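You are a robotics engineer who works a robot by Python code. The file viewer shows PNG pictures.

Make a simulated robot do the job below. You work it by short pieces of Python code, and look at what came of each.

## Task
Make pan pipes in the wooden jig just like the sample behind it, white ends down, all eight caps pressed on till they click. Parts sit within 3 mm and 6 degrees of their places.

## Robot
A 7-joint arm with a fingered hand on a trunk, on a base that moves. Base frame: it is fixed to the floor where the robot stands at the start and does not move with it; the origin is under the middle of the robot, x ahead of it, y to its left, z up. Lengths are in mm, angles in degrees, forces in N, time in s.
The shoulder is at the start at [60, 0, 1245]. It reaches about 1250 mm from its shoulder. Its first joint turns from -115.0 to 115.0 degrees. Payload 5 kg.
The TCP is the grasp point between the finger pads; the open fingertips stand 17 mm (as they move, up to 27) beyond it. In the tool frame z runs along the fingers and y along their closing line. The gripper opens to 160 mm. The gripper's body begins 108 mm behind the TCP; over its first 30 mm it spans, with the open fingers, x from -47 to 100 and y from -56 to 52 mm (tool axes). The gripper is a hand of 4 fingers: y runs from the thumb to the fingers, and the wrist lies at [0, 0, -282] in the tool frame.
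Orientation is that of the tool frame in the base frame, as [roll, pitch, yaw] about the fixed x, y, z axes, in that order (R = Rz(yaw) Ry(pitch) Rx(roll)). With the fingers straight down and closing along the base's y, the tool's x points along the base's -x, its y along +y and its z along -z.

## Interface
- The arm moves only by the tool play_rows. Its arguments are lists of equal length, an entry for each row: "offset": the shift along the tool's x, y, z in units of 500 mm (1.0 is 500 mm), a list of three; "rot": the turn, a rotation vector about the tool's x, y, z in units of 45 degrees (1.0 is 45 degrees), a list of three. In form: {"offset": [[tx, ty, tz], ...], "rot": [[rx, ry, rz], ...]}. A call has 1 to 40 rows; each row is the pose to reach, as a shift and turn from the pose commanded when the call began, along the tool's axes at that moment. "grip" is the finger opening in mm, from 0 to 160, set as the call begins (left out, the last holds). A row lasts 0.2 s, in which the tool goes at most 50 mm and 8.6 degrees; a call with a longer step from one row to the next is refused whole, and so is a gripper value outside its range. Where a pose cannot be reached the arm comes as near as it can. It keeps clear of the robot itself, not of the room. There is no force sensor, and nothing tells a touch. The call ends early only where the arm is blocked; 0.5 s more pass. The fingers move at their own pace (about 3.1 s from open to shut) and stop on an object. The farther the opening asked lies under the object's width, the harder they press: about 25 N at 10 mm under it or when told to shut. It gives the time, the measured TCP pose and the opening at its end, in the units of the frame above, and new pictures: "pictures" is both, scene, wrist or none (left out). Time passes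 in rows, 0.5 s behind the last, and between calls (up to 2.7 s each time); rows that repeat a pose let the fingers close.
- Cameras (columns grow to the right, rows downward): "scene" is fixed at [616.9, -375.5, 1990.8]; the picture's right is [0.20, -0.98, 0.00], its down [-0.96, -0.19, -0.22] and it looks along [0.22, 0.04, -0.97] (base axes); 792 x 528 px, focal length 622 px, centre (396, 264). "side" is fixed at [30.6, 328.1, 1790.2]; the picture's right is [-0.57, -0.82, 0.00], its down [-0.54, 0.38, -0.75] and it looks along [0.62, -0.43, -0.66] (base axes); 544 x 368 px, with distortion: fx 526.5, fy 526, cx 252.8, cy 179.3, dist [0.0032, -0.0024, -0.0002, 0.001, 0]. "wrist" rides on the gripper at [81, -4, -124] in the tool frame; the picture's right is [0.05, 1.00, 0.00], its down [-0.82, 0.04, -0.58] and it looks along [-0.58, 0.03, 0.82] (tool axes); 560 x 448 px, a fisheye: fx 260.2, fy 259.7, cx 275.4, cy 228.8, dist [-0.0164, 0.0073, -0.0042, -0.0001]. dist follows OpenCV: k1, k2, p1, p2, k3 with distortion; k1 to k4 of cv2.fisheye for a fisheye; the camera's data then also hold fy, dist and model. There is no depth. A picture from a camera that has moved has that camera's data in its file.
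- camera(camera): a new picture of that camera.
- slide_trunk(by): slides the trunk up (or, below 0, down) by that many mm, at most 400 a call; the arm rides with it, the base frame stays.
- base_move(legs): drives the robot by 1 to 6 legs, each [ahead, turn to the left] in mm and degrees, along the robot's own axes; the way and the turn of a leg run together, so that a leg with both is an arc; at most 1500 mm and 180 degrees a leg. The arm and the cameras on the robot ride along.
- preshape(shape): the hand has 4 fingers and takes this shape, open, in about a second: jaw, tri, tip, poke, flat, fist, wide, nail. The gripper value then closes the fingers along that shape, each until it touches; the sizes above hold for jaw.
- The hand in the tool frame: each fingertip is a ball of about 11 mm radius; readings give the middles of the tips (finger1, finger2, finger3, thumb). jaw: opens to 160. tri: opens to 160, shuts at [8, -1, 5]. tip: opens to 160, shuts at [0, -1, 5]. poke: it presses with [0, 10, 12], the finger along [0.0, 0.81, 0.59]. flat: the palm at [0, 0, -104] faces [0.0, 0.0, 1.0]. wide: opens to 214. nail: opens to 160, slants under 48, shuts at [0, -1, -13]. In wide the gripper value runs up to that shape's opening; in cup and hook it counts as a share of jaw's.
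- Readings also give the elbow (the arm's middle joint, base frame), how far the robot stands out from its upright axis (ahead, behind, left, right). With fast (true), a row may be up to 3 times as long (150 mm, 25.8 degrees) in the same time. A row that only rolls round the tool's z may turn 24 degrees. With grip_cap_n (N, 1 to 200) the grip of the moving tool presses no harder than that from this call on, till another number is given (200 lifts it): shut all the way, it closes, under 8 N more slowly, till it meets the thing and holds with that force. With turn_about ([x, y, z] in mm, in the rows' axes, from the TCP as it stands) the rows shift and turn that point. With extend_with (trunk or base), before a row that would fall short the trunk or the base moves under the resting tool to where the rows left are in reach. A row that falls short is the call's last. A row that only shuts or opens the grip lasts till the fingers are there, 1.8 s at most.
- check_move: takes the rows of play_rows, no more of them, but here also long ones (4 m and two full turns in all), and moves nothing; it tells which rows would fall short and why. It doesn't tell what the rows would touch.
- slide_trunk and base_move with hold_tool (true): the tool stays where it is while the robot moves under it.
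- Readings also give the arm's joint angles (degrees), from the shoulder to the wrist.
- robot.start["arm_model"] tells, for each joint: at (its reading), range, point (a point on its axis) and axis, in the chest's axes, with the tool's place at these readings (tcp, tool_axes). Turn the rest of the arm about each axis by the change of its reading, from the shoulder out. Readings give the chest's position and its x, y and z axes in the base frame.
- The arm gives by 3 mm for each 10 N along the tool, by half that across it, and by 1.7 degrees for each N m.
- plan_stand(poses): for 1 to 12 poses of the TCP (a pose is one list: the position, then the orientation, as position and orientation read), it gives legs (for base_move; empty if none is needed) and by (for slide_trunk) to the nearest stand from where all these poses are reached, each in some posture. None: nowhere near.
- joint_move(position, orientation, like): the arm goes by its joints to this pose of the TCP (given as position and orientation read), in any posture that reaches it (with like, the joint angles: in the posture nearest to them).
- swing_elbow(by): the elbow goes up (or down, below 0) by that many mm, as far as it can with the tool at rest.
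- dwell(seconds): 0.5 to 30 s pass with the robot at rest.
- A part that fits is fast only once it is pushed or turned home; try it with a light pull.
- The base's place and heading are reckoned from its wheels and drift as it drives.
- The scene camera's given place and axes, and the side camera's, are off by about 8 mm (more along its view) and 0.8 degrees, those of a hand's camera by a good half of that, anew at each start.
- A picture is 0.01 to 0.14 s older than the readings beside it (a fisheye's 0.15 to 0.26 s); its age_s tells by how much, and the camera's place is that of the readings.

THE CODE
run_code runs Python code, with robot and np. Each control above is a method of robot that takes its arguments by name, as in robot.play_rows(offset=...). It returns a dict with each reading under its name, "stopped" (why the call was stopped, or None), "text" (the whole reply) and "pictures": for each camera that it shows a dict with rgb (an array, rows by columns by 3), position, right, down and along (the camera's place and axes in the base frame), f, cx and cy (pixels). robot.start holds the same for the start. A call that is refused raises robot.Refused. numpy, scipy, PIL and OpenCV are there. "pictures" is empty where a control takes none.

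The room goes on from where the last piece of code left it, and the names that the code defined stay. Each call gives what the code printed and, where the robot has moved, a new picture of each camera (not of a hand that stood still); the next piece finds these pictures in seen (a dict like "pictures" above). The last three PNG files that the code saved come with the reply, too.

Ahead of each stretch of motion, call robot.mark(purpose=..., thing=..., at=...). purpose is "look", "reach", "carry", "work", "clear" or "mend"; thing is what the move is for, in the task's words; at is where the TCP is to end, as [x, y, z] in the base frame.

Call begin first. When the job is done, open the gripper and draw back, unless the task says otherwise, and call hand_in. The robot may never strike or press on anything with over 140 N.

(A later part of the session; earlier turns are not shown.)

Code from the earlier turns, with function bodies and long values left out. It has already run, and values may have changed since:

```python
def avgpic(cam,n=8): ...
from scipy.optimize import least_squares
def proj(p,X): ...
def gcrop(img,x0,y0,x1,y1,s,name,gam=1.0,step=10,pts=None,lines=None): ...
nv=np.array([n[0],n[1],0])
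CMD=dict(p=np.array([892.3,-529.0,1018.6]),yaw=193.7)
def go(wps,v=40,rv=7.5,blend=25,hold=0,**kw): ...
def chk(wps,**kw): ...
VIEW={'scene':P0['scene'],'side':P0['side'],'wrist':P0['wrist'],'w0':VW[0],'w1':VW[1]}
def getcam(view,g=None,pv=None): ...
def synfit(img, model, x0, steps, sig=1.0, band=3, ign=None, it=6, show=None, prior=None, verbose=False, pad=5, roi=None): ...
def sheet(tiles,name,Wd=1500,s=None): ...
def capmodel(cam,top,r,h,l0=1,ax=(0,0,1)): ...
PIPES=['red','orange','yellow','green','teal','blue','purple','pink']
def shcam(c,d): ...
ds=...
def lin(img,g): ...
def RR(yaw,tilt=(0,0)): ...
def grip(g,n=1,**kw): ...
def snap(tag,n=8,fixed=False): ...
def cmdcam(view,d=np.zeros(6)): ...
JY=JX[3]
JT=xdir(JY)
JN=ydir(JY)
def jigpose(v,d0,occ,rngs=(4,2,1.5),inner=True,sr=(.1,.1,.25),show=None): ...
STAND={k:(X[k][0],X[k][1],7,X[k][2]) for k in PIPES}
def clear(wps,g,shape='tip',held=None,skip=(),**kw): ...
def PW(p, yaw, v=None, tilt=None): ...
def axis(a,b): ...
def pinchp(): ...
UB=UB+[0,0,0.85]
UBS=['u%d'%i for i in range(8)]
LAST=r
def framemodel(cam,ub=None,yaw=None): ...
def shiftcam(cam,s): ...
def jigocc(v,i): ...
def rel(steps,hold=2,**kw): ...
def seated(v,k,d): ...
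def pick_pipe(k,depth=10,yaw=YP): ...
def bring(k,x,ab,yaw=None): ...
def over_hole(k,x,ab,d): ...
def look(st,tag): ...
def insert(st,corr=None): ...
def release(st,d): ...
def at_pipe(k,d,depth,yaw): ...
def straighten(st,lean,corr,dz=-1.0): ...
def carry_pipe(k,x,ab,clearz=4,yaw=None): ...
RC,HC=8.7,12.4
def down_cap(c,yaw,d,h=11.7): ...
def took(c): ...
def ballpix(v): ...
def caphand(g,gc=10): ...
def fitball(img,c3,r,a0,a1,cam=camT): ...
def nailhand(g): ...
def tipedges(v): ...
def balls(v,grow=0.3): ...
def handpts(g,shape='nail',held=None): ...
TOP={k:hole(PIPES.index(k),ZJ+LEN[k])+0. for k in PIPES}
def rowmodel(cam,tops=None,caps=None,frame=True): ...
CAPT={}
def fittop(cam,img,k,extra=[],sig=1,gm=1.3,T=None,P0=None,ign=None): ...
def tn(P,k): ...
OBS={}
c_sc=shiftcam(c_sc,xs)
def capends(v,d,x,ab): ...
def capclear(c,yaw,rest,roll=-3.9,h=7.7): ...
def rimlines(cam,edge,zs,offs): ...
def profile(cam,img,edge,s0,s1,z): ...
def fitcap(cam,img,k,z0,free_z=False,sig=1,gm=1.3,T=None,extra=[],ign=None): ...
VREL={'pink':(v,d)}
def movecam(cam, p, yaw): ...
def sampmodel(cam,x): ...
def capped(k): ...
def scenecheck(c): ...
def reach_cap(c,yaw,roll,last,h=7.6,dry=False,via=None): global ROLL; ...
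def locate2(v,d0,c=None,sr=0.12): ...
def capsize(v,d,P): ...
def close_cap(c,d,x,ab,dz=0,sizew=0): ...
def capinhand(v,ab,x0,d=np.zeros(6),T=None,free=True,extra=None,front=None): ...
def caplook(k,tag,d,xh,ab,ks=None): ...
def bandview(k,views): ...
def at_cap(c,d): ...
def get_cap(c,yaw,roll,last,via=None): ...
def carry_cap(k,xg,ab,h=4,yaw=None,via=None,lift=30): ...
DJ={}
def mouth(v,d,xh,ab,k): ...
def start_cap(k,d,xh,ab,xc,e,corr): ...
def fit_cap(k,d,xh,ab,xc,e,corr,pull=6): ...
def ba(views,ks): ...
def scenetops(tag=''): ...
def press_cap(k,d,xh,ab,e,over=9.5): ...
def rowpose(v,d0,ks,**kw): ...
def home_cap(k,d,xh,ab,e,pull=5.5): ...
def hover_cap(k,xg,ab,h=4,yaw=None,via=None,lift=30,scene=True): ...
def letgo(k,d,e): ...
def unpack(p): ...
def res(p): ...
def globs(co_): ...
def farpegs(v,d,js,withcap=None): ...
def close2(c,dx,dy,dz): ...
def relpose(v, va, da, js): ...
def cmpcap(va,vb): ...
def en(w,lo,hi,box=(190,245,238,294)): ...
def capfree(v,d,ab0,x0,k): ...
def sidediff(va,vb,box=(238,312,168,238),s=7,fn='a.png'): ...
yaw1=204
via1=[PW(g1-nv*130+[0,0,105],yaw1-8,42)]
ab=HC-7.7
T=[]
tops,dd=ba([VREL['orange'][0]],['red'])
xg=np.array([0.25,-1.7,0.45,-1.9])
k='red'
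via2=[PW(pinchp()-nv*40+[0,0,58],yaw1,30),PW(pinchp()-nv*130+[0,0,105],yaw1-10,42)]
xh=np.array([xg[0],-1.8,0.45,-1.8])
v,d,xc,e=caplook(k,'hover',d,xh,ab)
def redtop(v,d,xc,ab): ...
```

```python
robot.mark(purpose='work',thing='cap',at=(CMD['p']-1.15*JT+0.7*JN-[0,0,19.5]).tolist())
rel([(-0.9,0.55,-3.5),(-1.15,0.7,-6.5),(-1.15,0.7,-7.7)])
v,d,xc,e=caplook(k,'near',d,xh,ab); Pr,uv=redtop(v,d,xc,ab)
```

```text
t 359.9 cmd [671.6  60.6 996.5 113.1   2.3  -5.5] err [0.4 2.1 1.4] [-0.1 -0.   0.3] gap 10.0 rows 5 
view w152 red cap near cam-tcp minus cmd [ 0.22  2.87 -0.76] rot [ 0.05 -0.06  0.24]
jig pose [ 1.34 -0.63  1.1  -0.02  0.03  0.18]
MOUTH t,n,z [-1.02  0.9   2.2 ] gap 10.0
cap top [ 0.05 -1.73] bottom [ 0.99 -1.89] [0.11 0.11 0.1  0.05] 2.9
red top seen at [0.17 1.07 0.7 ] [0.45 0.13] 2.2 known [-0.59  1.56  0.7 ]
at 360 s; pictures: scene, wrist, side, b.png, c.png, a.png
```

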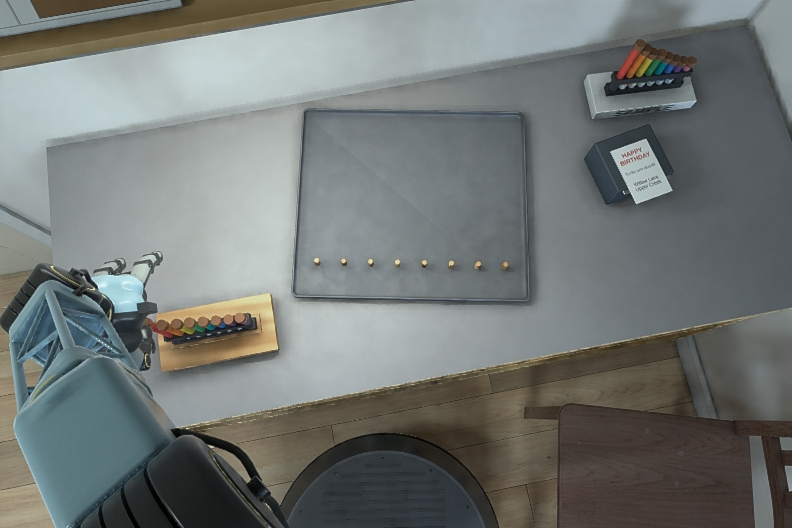

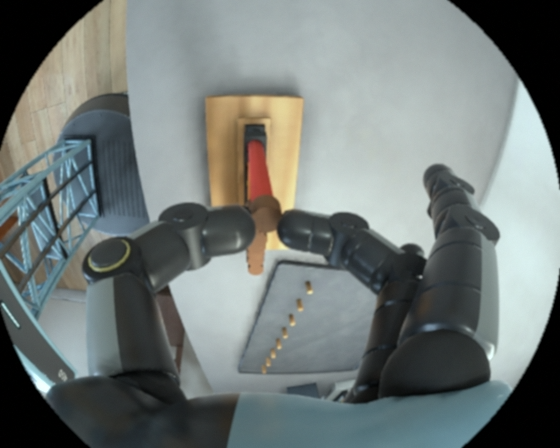

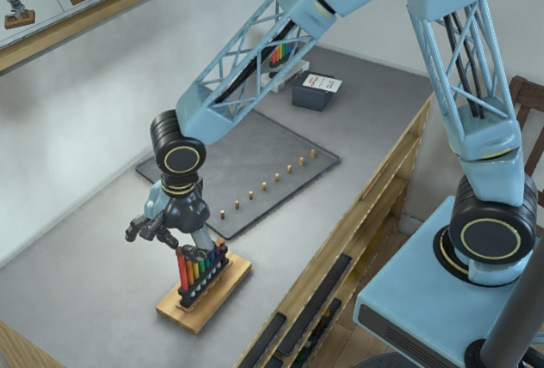

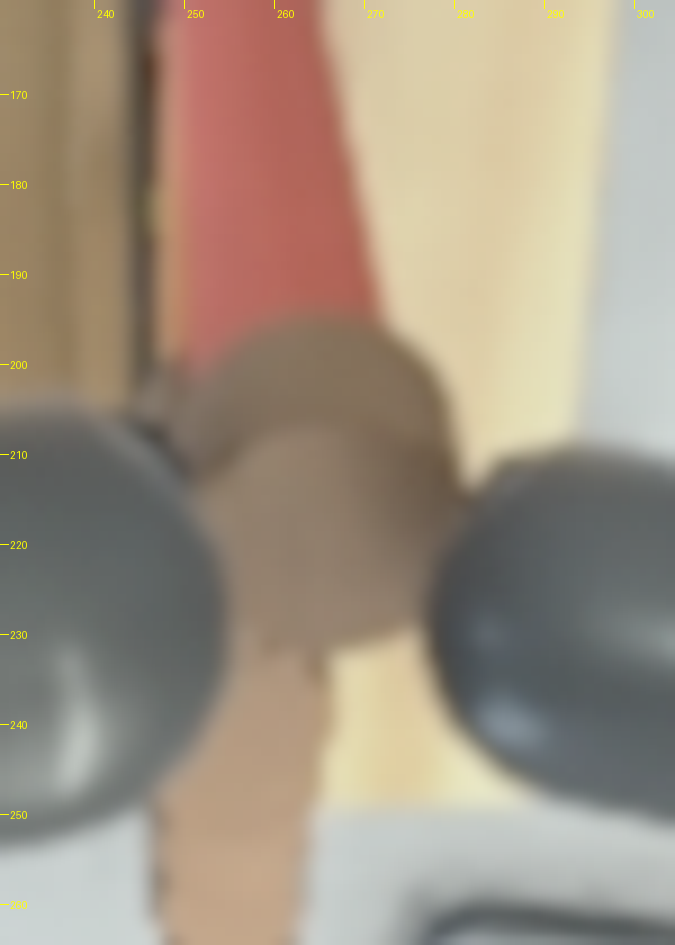

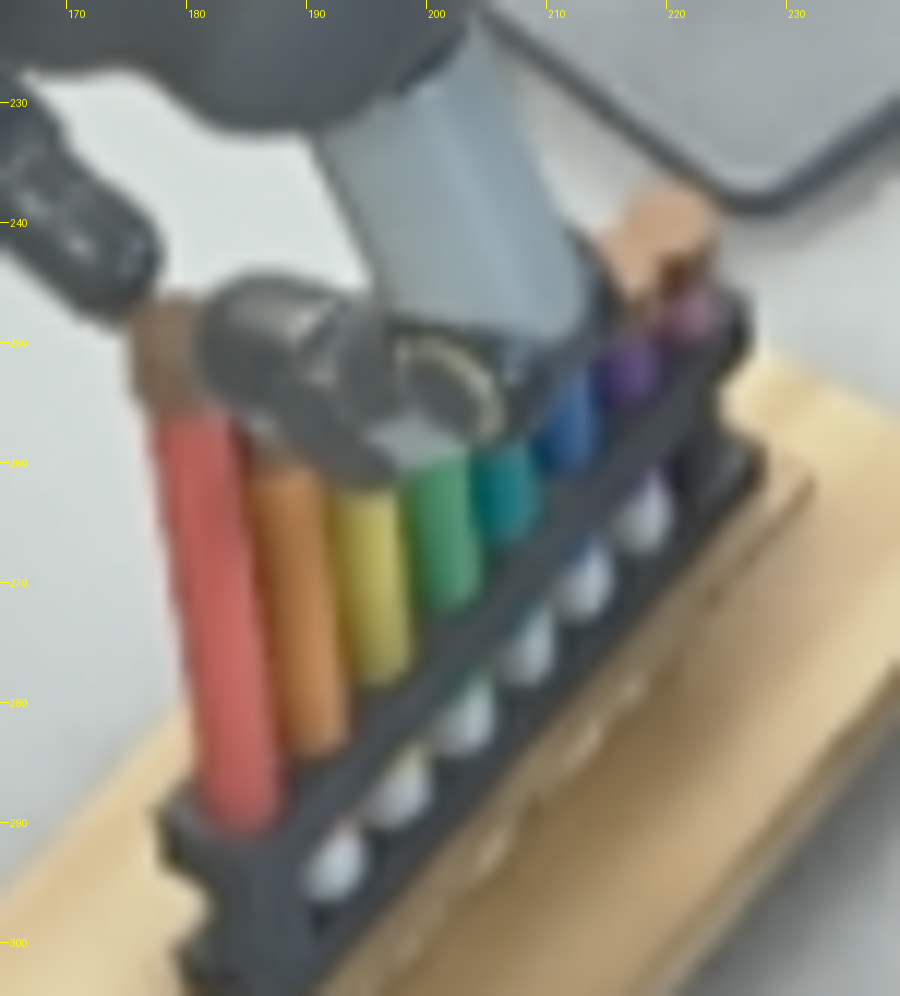

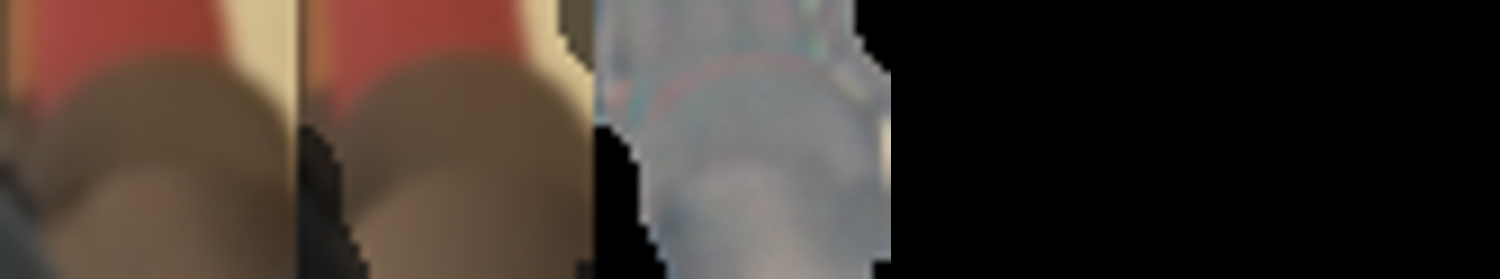

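```python
vh=v; cr=(0.75,-0.95); h=e[2]
rel([(cr[0]*.85,cr[1]*.85,-0.4),(*cr,-h+0.3),(*cr,-h-2.3),(*cr,-h-5)])
v,d,xc2,e=caplook(k,'started',d,xh,ab); cmpcap(vh,v)
```

```text
t 361.1 cmd [670.4  61.  989.3 113.1   2.3  -5.5] err [-1.7  3.1 -0.9] [-0.1 -0.   0.2] gap 10.0 rows 6 
view w153 red cap started cam-tcp minus cmd [-0.13  2.74  0.34] rot [-0.05  0.09  0.24]
jig pose [ 0.14 -0.29  0.66  0.    0.02  0.09]
MOUTH t,n,z [ 0.52 -1.02 -5.45] gap 10.0
cap top [ 0.26 -1.7 ] bottom [ 0.8 -1.8] [0.17 0.13 0.13 0.06] 3.4
at 361 s; pictures: scene, wrist, side, b.png, c.png, a.png
```

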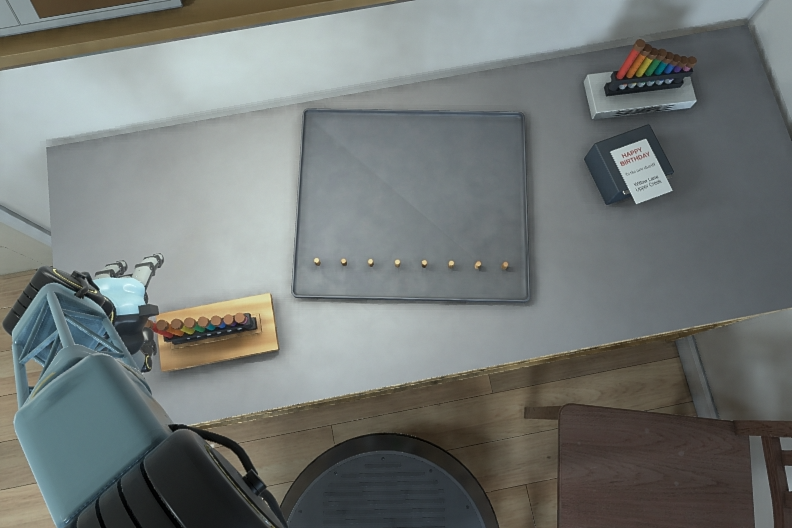

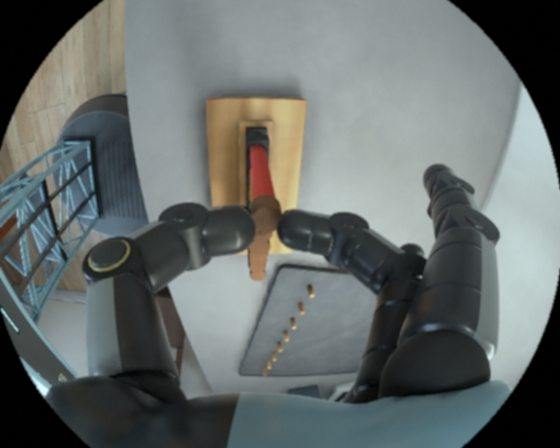

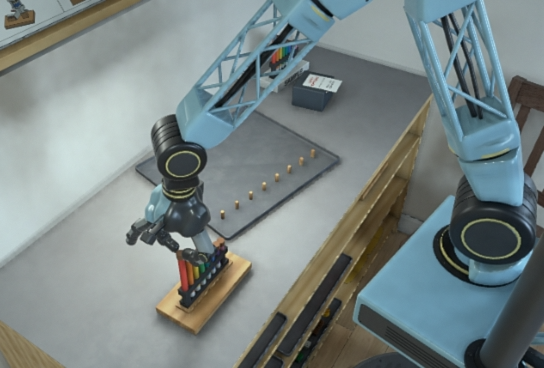

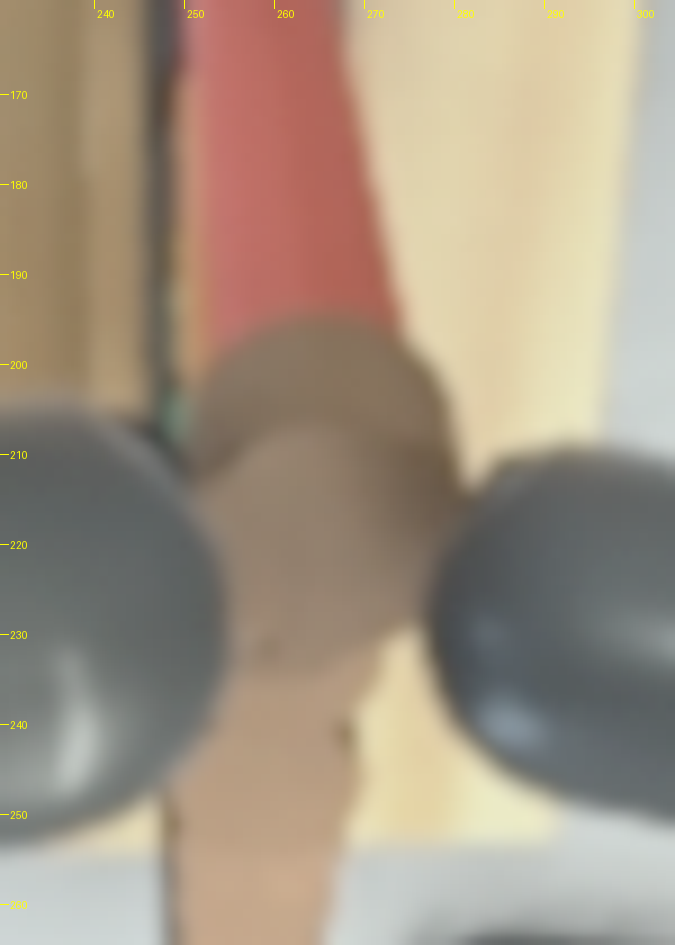

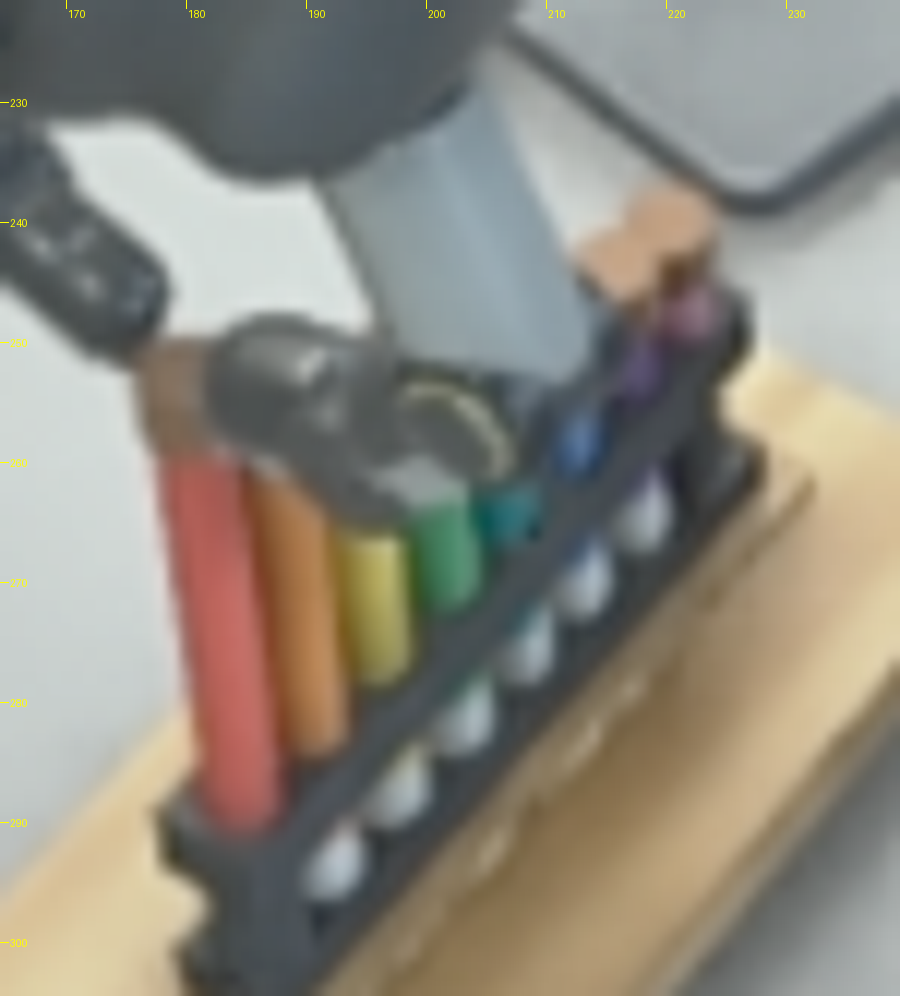

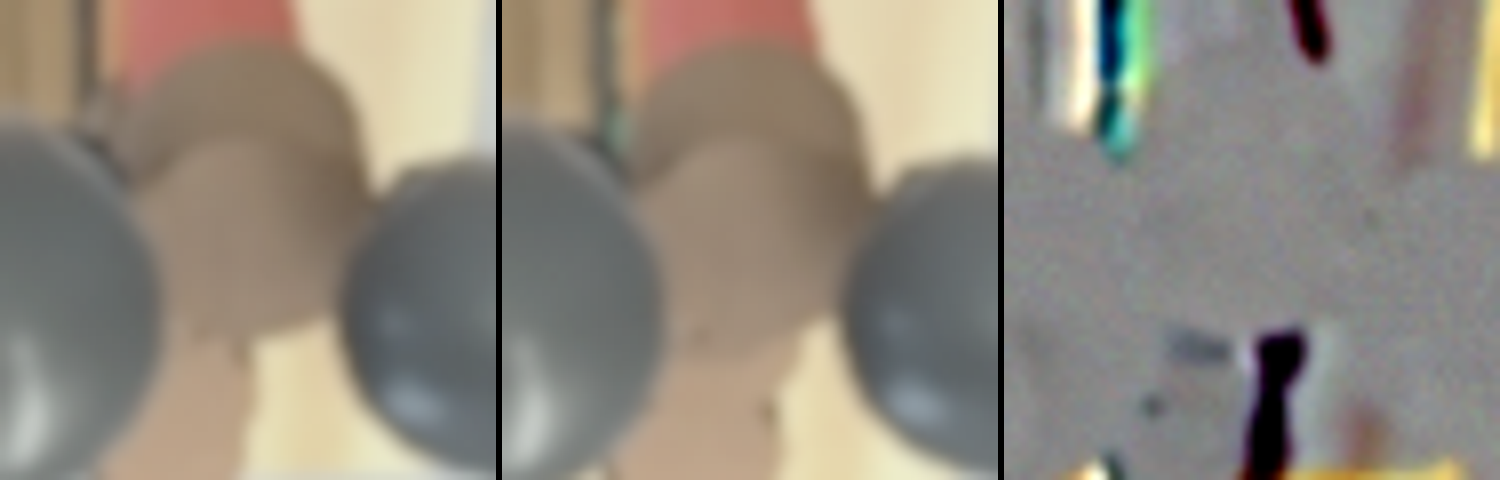

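```python
vs_=v; e0=np.array([0.3,0.0,e[2]])
vp,dp,xp,ep,lat=press_cap(k,d,xh,ab,e0,over=10.8); give=dp[2]-0.5; print('arm gave',round(give,1),'mm'); sidediff(vs_,vp)
```

```text
t 362.6 cmd [669.9  60.6 974.9 113.1   2.3  -5.5] err [ 0.2  2.5 10. ] [ 0.3 -0.1  0.2] gap 11.6 rows 7 
view w154 red cap pressed cam-tcp minus cmd [-0.46  3.18  9.8 ] rot [ 0.25 -0.11  0.22]
jig pose [ 1.35  1.06 10.2   0.03  0.01  0.2 ]
MOUTH t,n,z [  1.13  -0.04 -10.36] gap 11.6
cap top [-0.38 -0.64] bottom [-0.28 -0.84] [0.23 0.17 0.15 0.08] 3.8
arm gave 9.7 mm
at 363 s; pictures: scene, wrist, side, b.png, c.png, a.png
```

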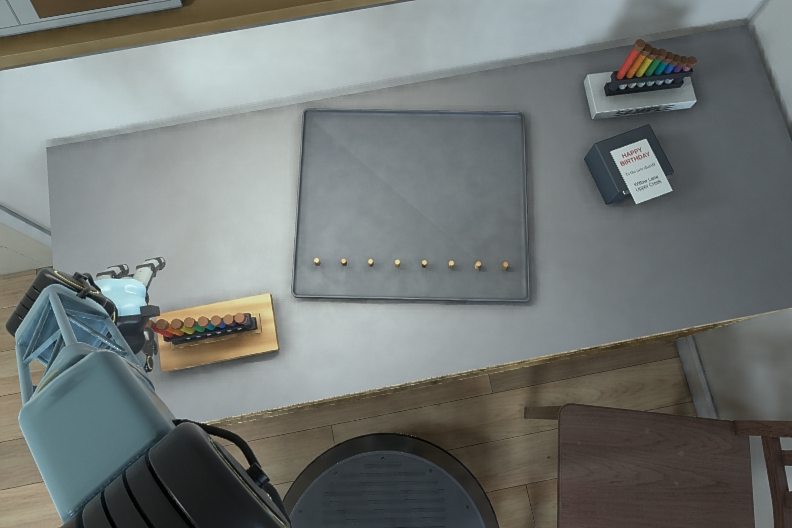

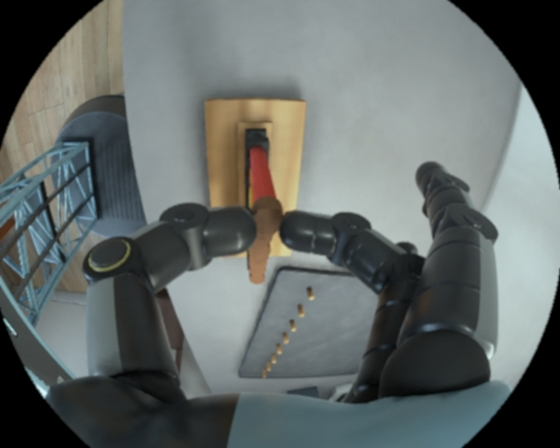

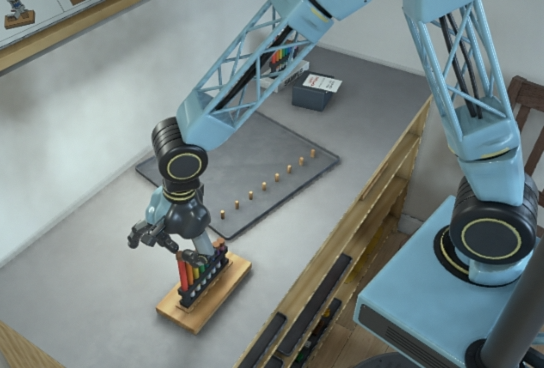

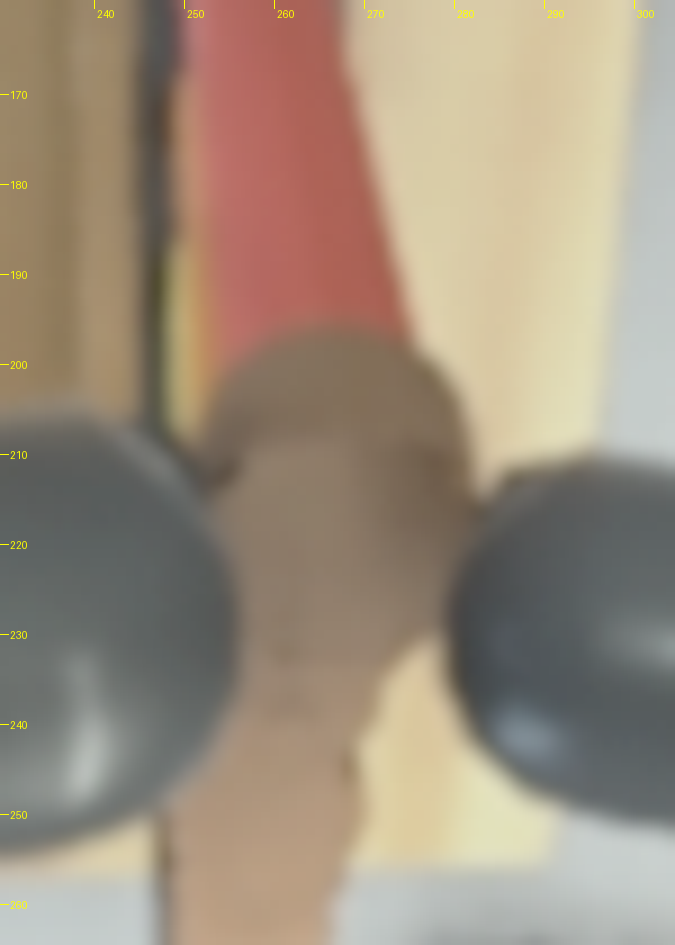

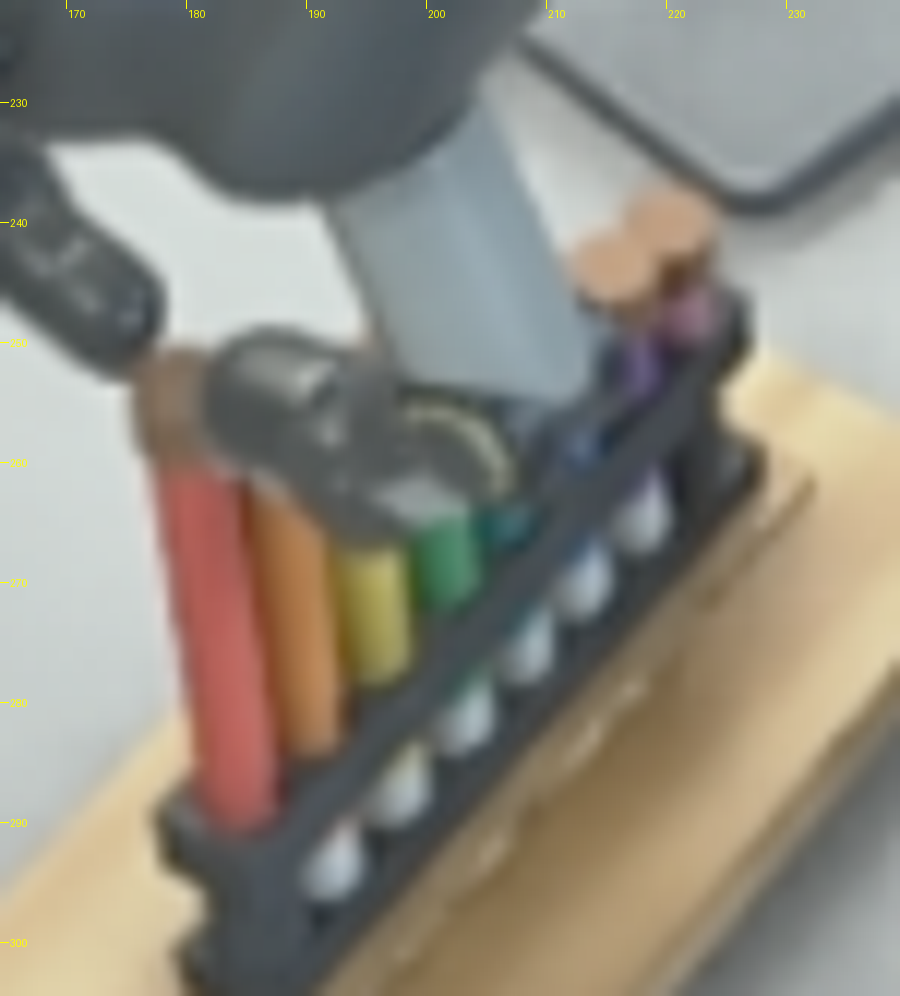

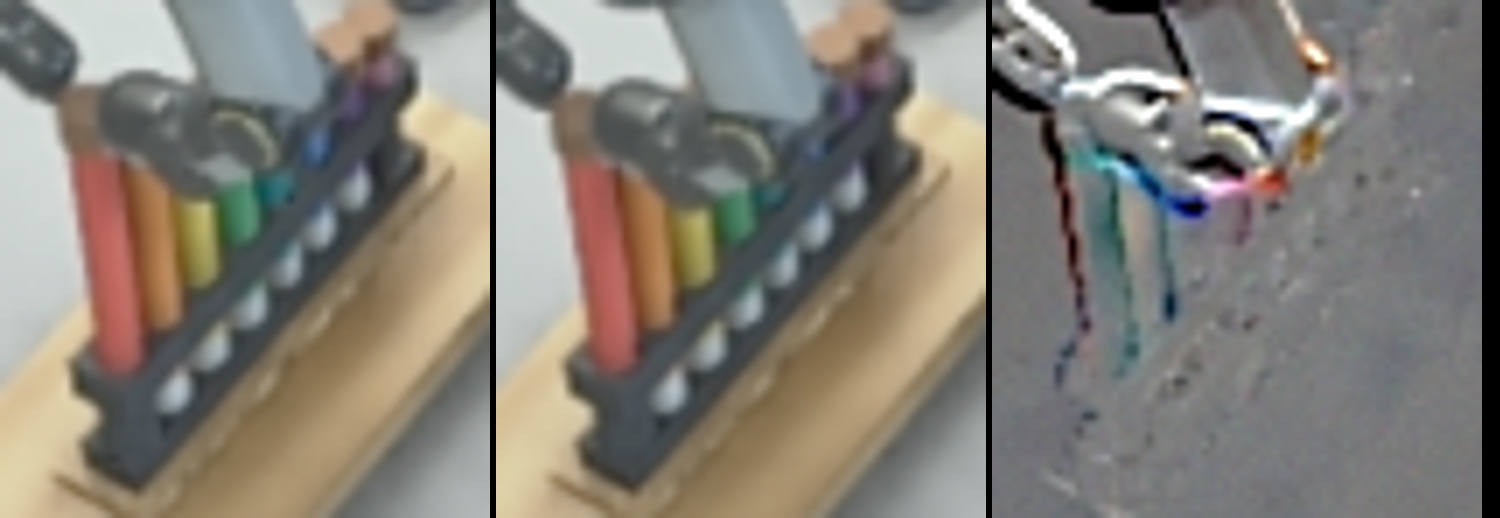

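```python
robot.mark(purpose='clear',thing='cap',at=(CMD['p']+[0,0,give+0.8]).tolist())
rel([(*(-lat*.5),give*0.5),(*-lat,give+0.8)],hold=0,grip=0,grip_cap_n=10); grip(23,2)
v=snap('red cap released',fixed=True); d=jigpose(v,np.array([.7,-.5,.5,0,0,.1]),jigocc(v,7),rngs=(4,2,1.5)); DJ[v]=d; cam=cmdcam(v,d); T=[]
P,uv,sd,rms=fitcap(cam,VIEW[v]['rgb'],k,3.3,T=T); OBS[v,'cap '+k]=uv; print(d.round(2),k,'cap if home',tn(P,k),sd.round(2),round(rms,1)); CAPT[k]=P; VREL[k]=(v,d); capped(k); sheet(T,'c.png',s=6)
gcrop(VIEW[v]['rgb'],200,90,330,300,5,'b.png',0.6)
```

```text
t 363.5 cmd [670.5  60.8 985.4 113.1   2.3  -5.5] err [1.7 2.5 2. ] [ 0.  -0.   0.1] gap 8.8 rows 2 
t 365.3 cmd [670.5  60.8 985.4 113.1   2.3  -5.5] err [0.2 3.1 0.3] [ 0.  -0.   0.2] gap 23.2 rows 2 
view w155 red cap released cam-tcp minus cmd [1.27 1.94 0.5 ] rot [ 0.02 -0.02  0.26]
[ 1.67 -0.53  1.03 -0.01  0.02  0.16] red cap if home [-0.82  0.71  4.  ] [0.04 0.03] 2.7
at 365 s; pictures: scene, wrist, side, c.png, b.png
```

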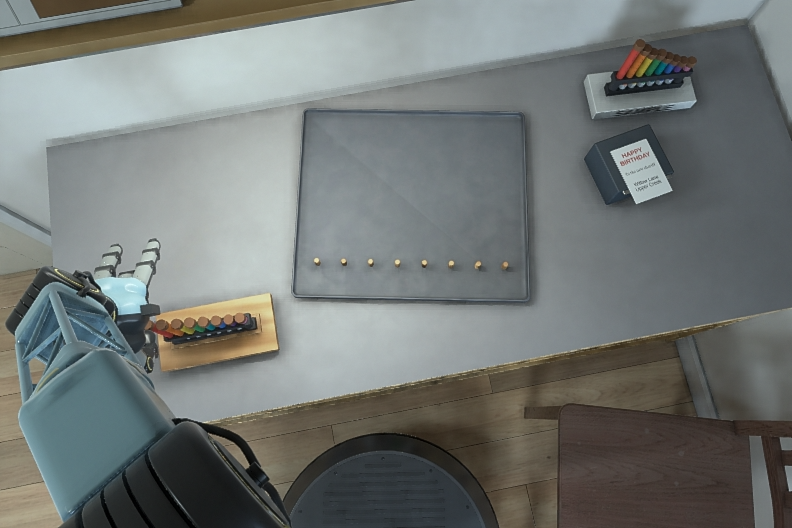

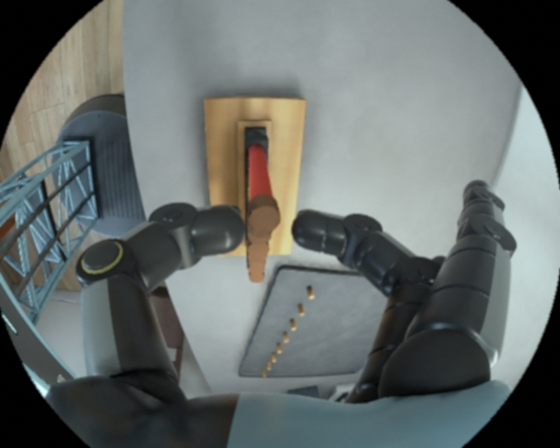

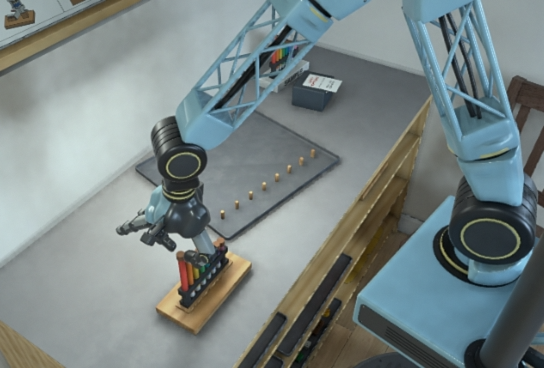

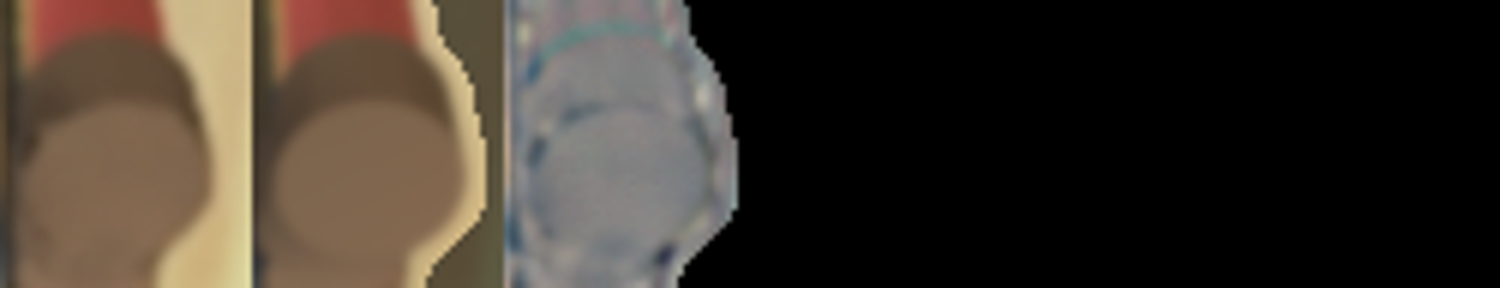

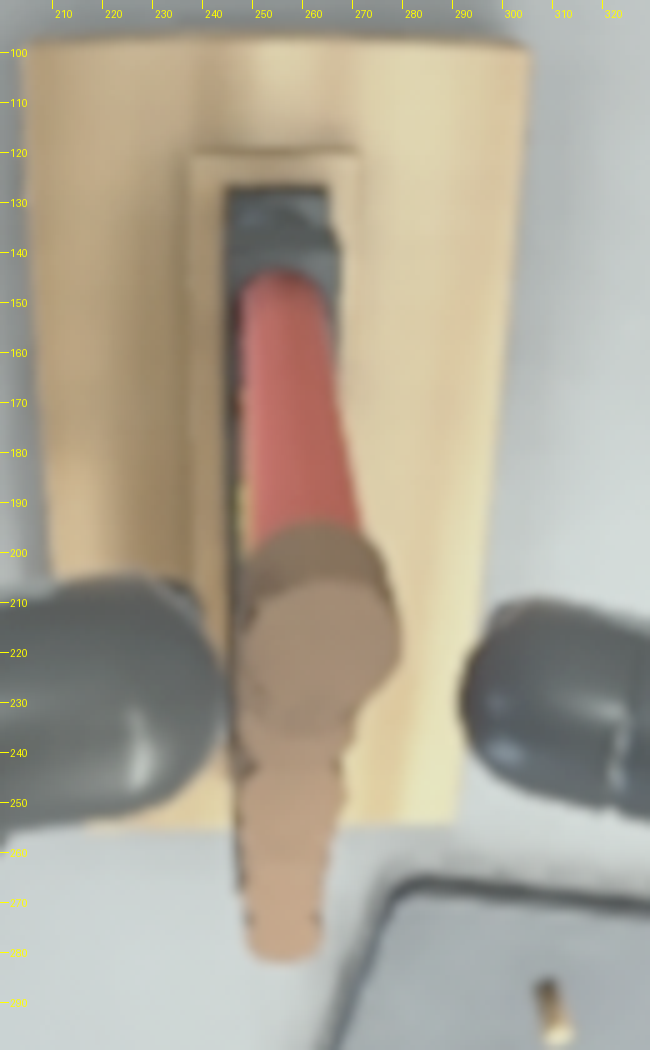

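```python
p0=pinchp(); y0=CMD['yaw']; c2=shiftcam(shcam(getcam('side'),ds),(-0.1,0.4))
capuv=proj(c2,[CAPT[k_] for k_ in PIPES])
for off in [(0,0,110),(30,-40,120),(50,-60,130),(60,-30,110),(20,-80,150)]:
    w=PW(p0+off[0]*JT+off[1]*JN+[0,0,off[2]],y0)[0]; H=nailhand(100); Pw=w[:3]+H[:,:3]@RR(w[3],w[4:6]).T; u=proj(c2,Pw); rad=H[:,3]*526/np.linalg.norm(Pw-c2['position'],axis=1)
    print(off,(np.linalg.norm(u[:,None]-capuv[None],axis=2)-rad[:,None]).min().round(1))
wp=[PW(p0+[0,0,26],y0,18),PW(p0+40*JT-50*JN+[0,0,130],y0,36)]
clear(wp,[24,60],blend=16,skip=UBS); chk(wp,blend=16)
```

```text
(0, 0, 110) 2.1
(30, -40, 120) -6.0
(50, -60, 130) -4.6
(60, -30, 110) -8.5
(20, -80, 150) 2.7
clearance {'Jred': 3, 'Jorange': 15, 'Jyellow': 38, 'Jgreen': 56}
every row is in reach
fingertips at the last pose, as now bent (base frame): [[709.0, 156.0, 1143.0], [628.0, 89.0, 1129.0], [731.0, 100.0, 1141.0], [585.0, 70.0, 1127.0]]
at 365 s; pictures: scene, wrist, side
```

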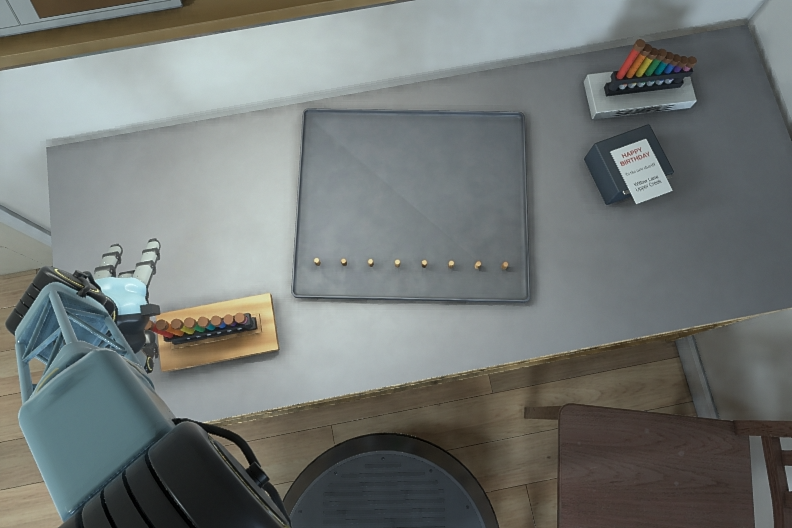

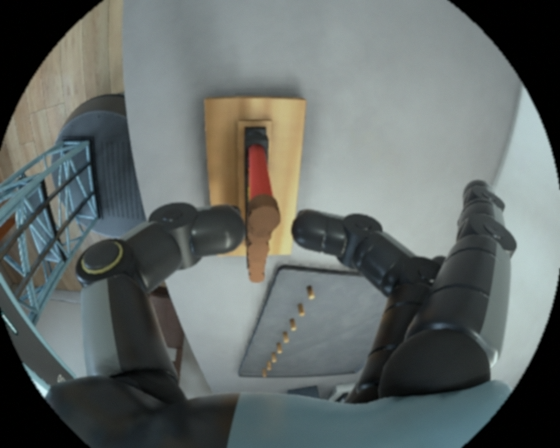

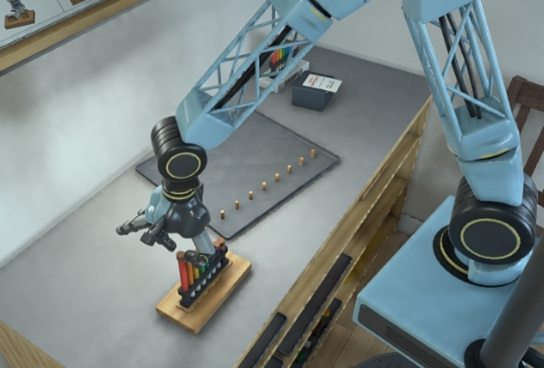

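```python
wp=[PW(p0+[0,0,26],y0,18),PW(p0+12*JT-25*JN+[0,0,160],y0,36)]
assert clear(wp,[24,60],blend=16,skip=UBS)>2
robot.mark(purpose='clear',thing='pan pipes',at=wp[-1][0][:3].tolist())
go(wp,blend=16,hold=2,grip=110,grip_cap_n=200)
v=snap('drawn back',fixed=True); print(LAST['finger_gap'])
SI=avgpic('side',12)['rgb']; SC=avgpic('scene',12)['rgb']
gcrop(SI,160,225,255,320,11,'a.png',0.7); gcrop(SC,135,285,285,380,9,'b.png',0.7); gcrop(SC,590,30,705,110,11,'c.png',0.7)
```

```text
clearance {'Jred': 3, 'Jorange': 15, 'Jyellow': 38, 'Jgreen': 56}
t 367.2 cmd [ 642.8   62.1 1145.4  113.1    2.3   -5.5] err [0.3 2.9 0.3] [ 0.  -0.   0.2] gap 106.8 rows 9 
view w156 drawn back cam-tcp minus cmd [-1.04  3.42  0.69] rot [0.07 0.04 0.28]
106.8
at 367 s; pictures: scene, wrist, side, a.png, b.png, c.png
```

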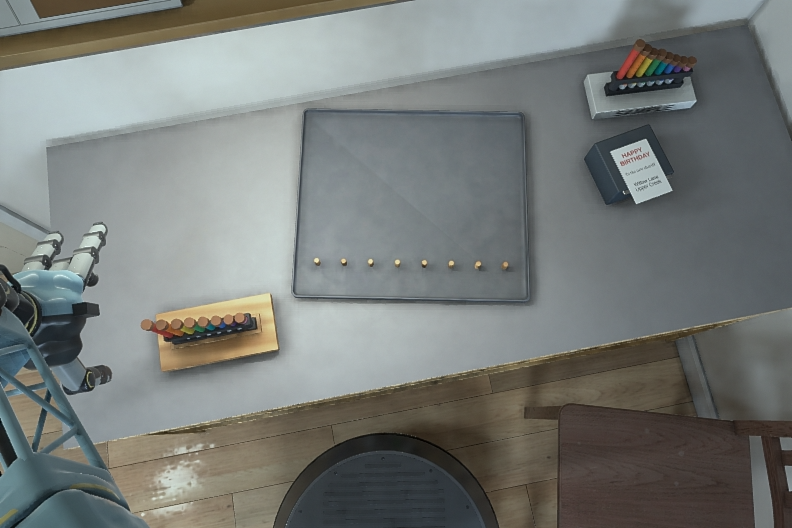

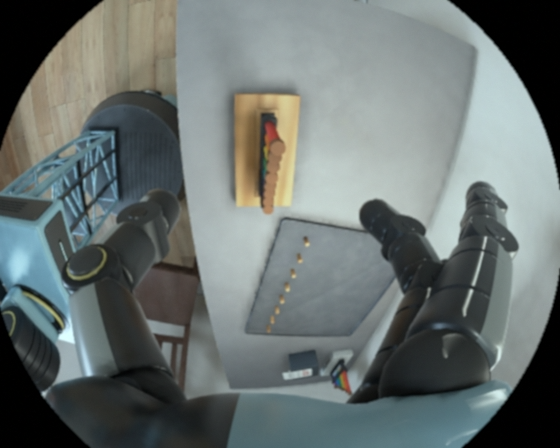

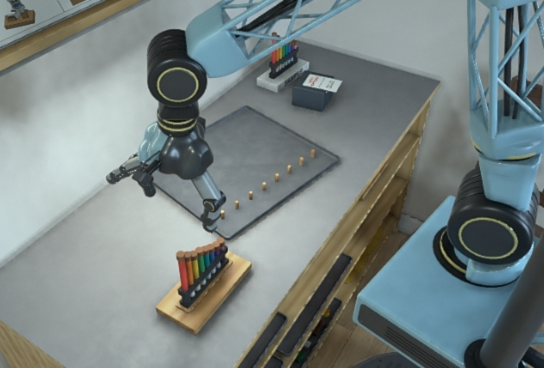

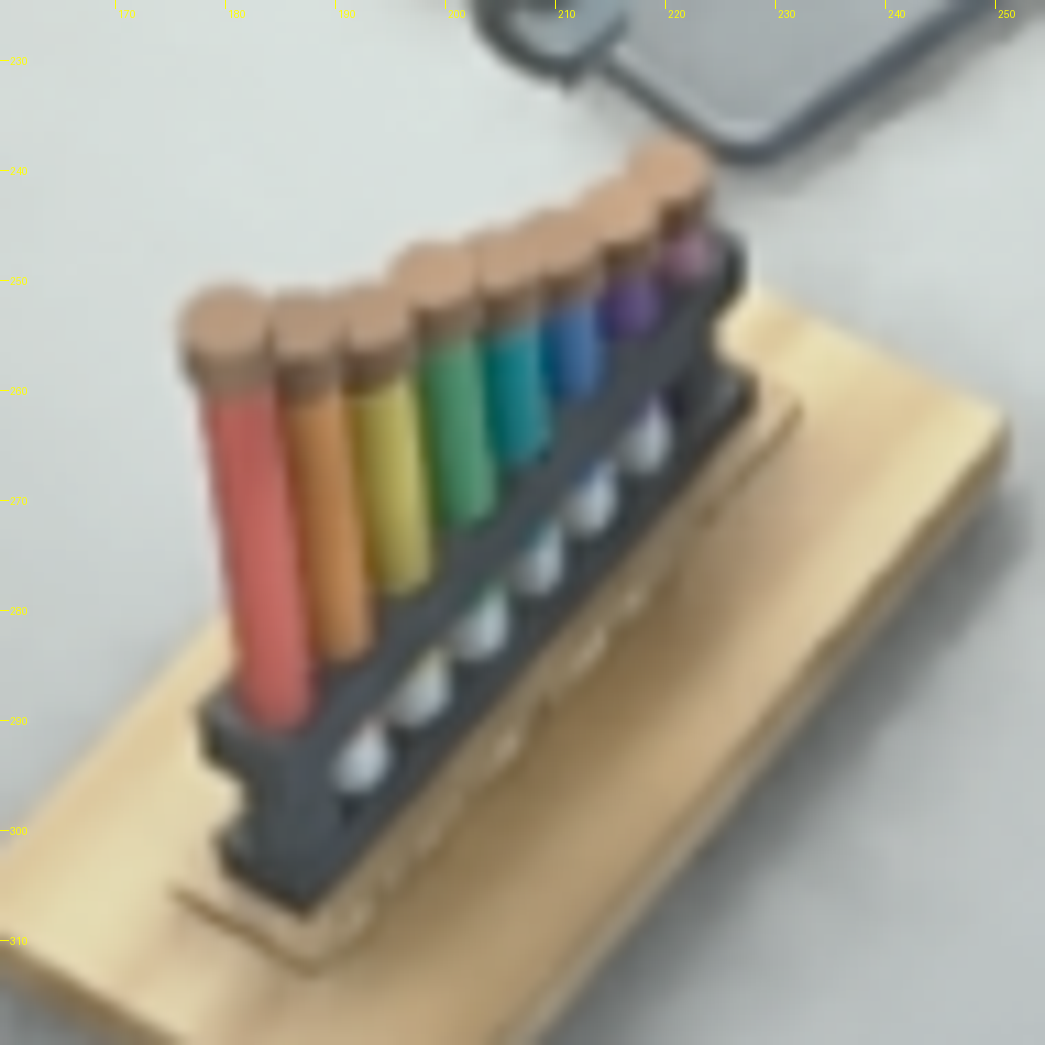

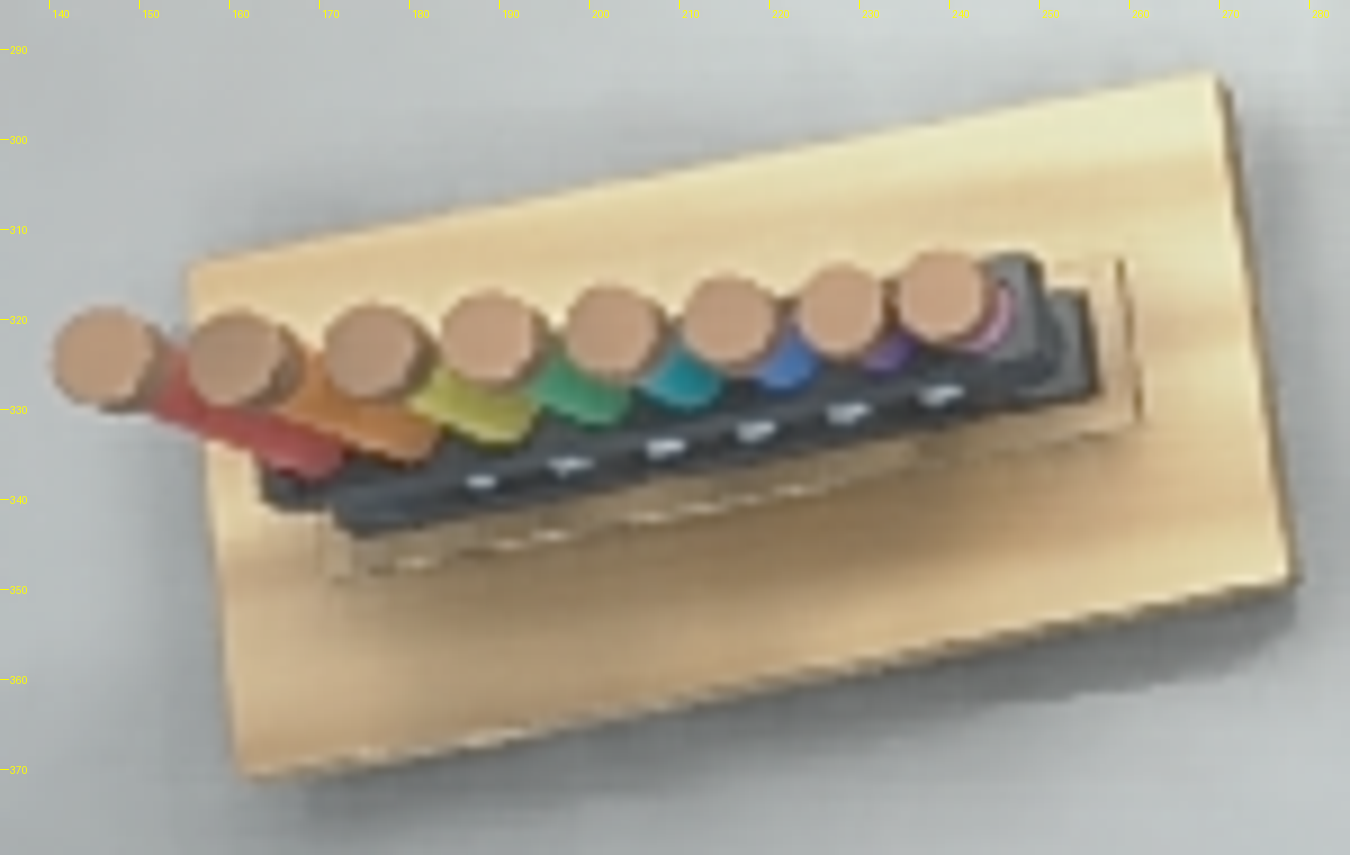

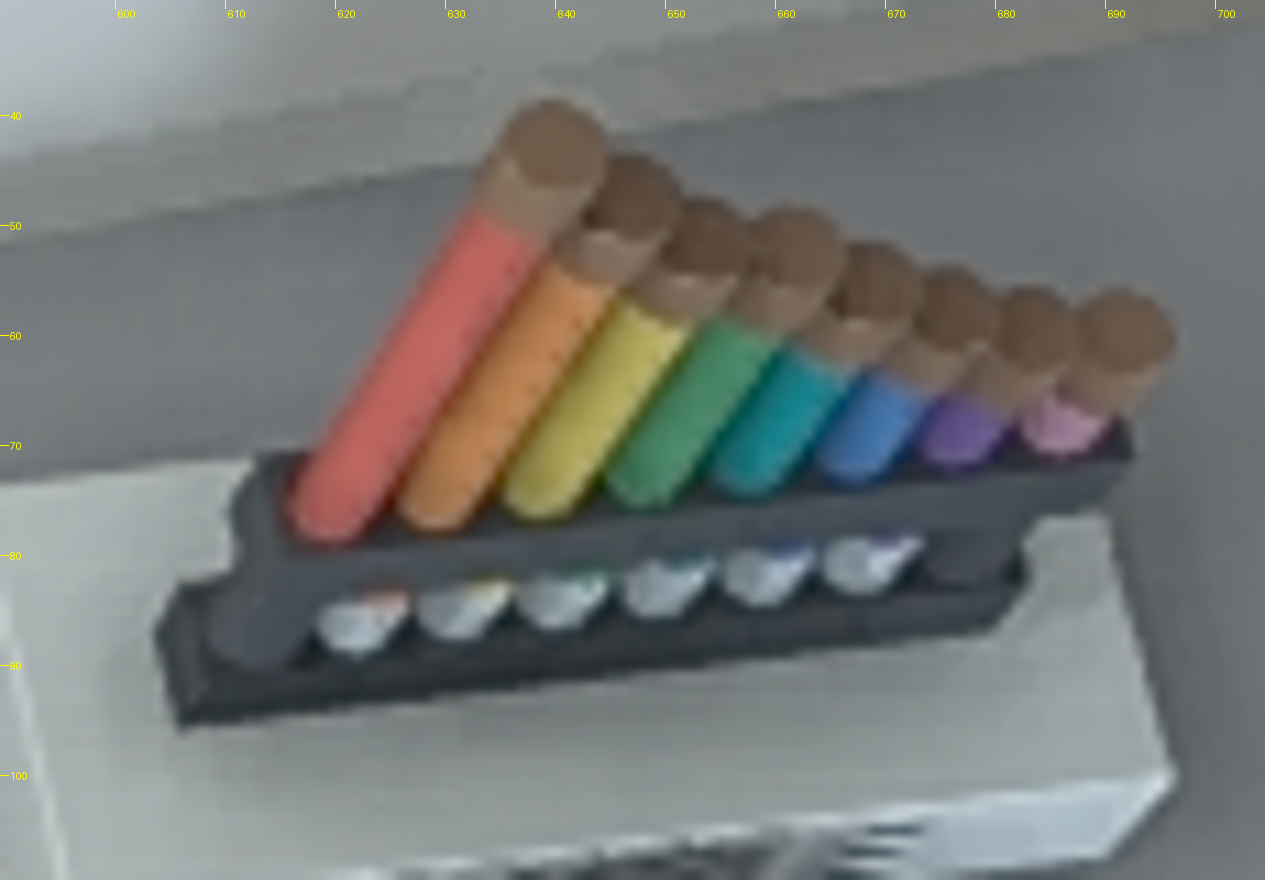

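```python
dw=jigpose(v,np.array([.5,-.5,.5,0,0,.1]),jigocc(v,7),rngs=(4,2,1.5)); cw=cmdcam(v,dw); print(dw.round(2))
cams={'scene':(shiftcam(c_sc,(0.0,0.1)),SC,.45,1.6),'side':(c2,SI,.7,1.5),'wrist':(cw,VIEW[v]['rgb'],1,1.3)}
U={}
for it in range(2):
    for k_ in PIPES:
        for nm,(cam,im,sg,gm) in cams.items():
            P,uv,sd,rms=fitcap(cam,im,k_,3.3,sig=sg,gm=gm); U[k_,nm]=(uv,sd.max())
            if nm=='scene': Ps=P
        CAPT[k_]=Ps; TOP[k_]=Ps-[0,0,3.3]
for k_ in PIPES:
    out=[]
    for use in (('scene','side'),('scene','wrist'),('scene','side','wrist')):
        s=least_squares(lambda p:np.concatenate([(proj(cams[nm][0],p)[0]-U[k_,nm][0])/{'scene':.1,'side':.15,'wrist':.25}[nm] for nm in use]),CAPT[k_]); out.append(tn(s.x,k_).tolist())
    print(k_.ljust(7),out)
# the frame in its pocket
cam=cams['scene'][0]; T=[]
def mf(x):
    ub=UB+x[0]*JT+x[1]*JN; return framemodel(cam,ub,JY+x[2])+rowmodel(cam,frame=False)
x,sd,rms=synfit(lin(SC,1.6),mf,[0,0,0],[.4,.4,.3],sig=.45,band=3,it=12,show=T,roi=(135,305,265,352)); print('upper bar t,n,yaw',x.round(2),sd.round(2)); sheet(T,'a.png',s=4)
st=robot.start['pictures']
```

```text
[ 0.72 -0.28  2.16 -0.02 -0.01  0.17]
red     [[-0.76, 0.46, 4.72], [-0.37, 0.73, 3.71], [-0.59, 0.59, 4.35]]
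orange  [[1.15, -0.5, 5.11], [1.43, -0.31, 4.29], [1.27, -0.4, 4.81]]
yellow  [[0.97, -0.3, 4.81], [1.41, 0.04, 3.45], [1.15, -0.11, 4.31]]
green   [[0.1, -0.56, 4.98], [0.37, -0.38, 4.06], [0.22, -0.47, 4.64]]
teal    [[0.41, -0.79, 5.03], [0.7, -0.54, 4.07], [0.52, -0.68, 4.66]]
blue    [[0.69, -0.12, 3.87], [0.77, -0.09, 3.43], [0.73, -0.06, 3.74]]
purple  [[0.02, -0.29, 5.27], [0.16, -0.17, 4.72], [0.08, -0.24, 5.07]]
pink    [[0.96, 0.29, 4.44], [1.15, 0.43, 3.41], [1.05, 0.39, 4.08]]
upper bar t,n,yaw [-0.14  0.32 -0.14] [0.2  0.13 0.13]
at 367 s; pictures: a.png
```

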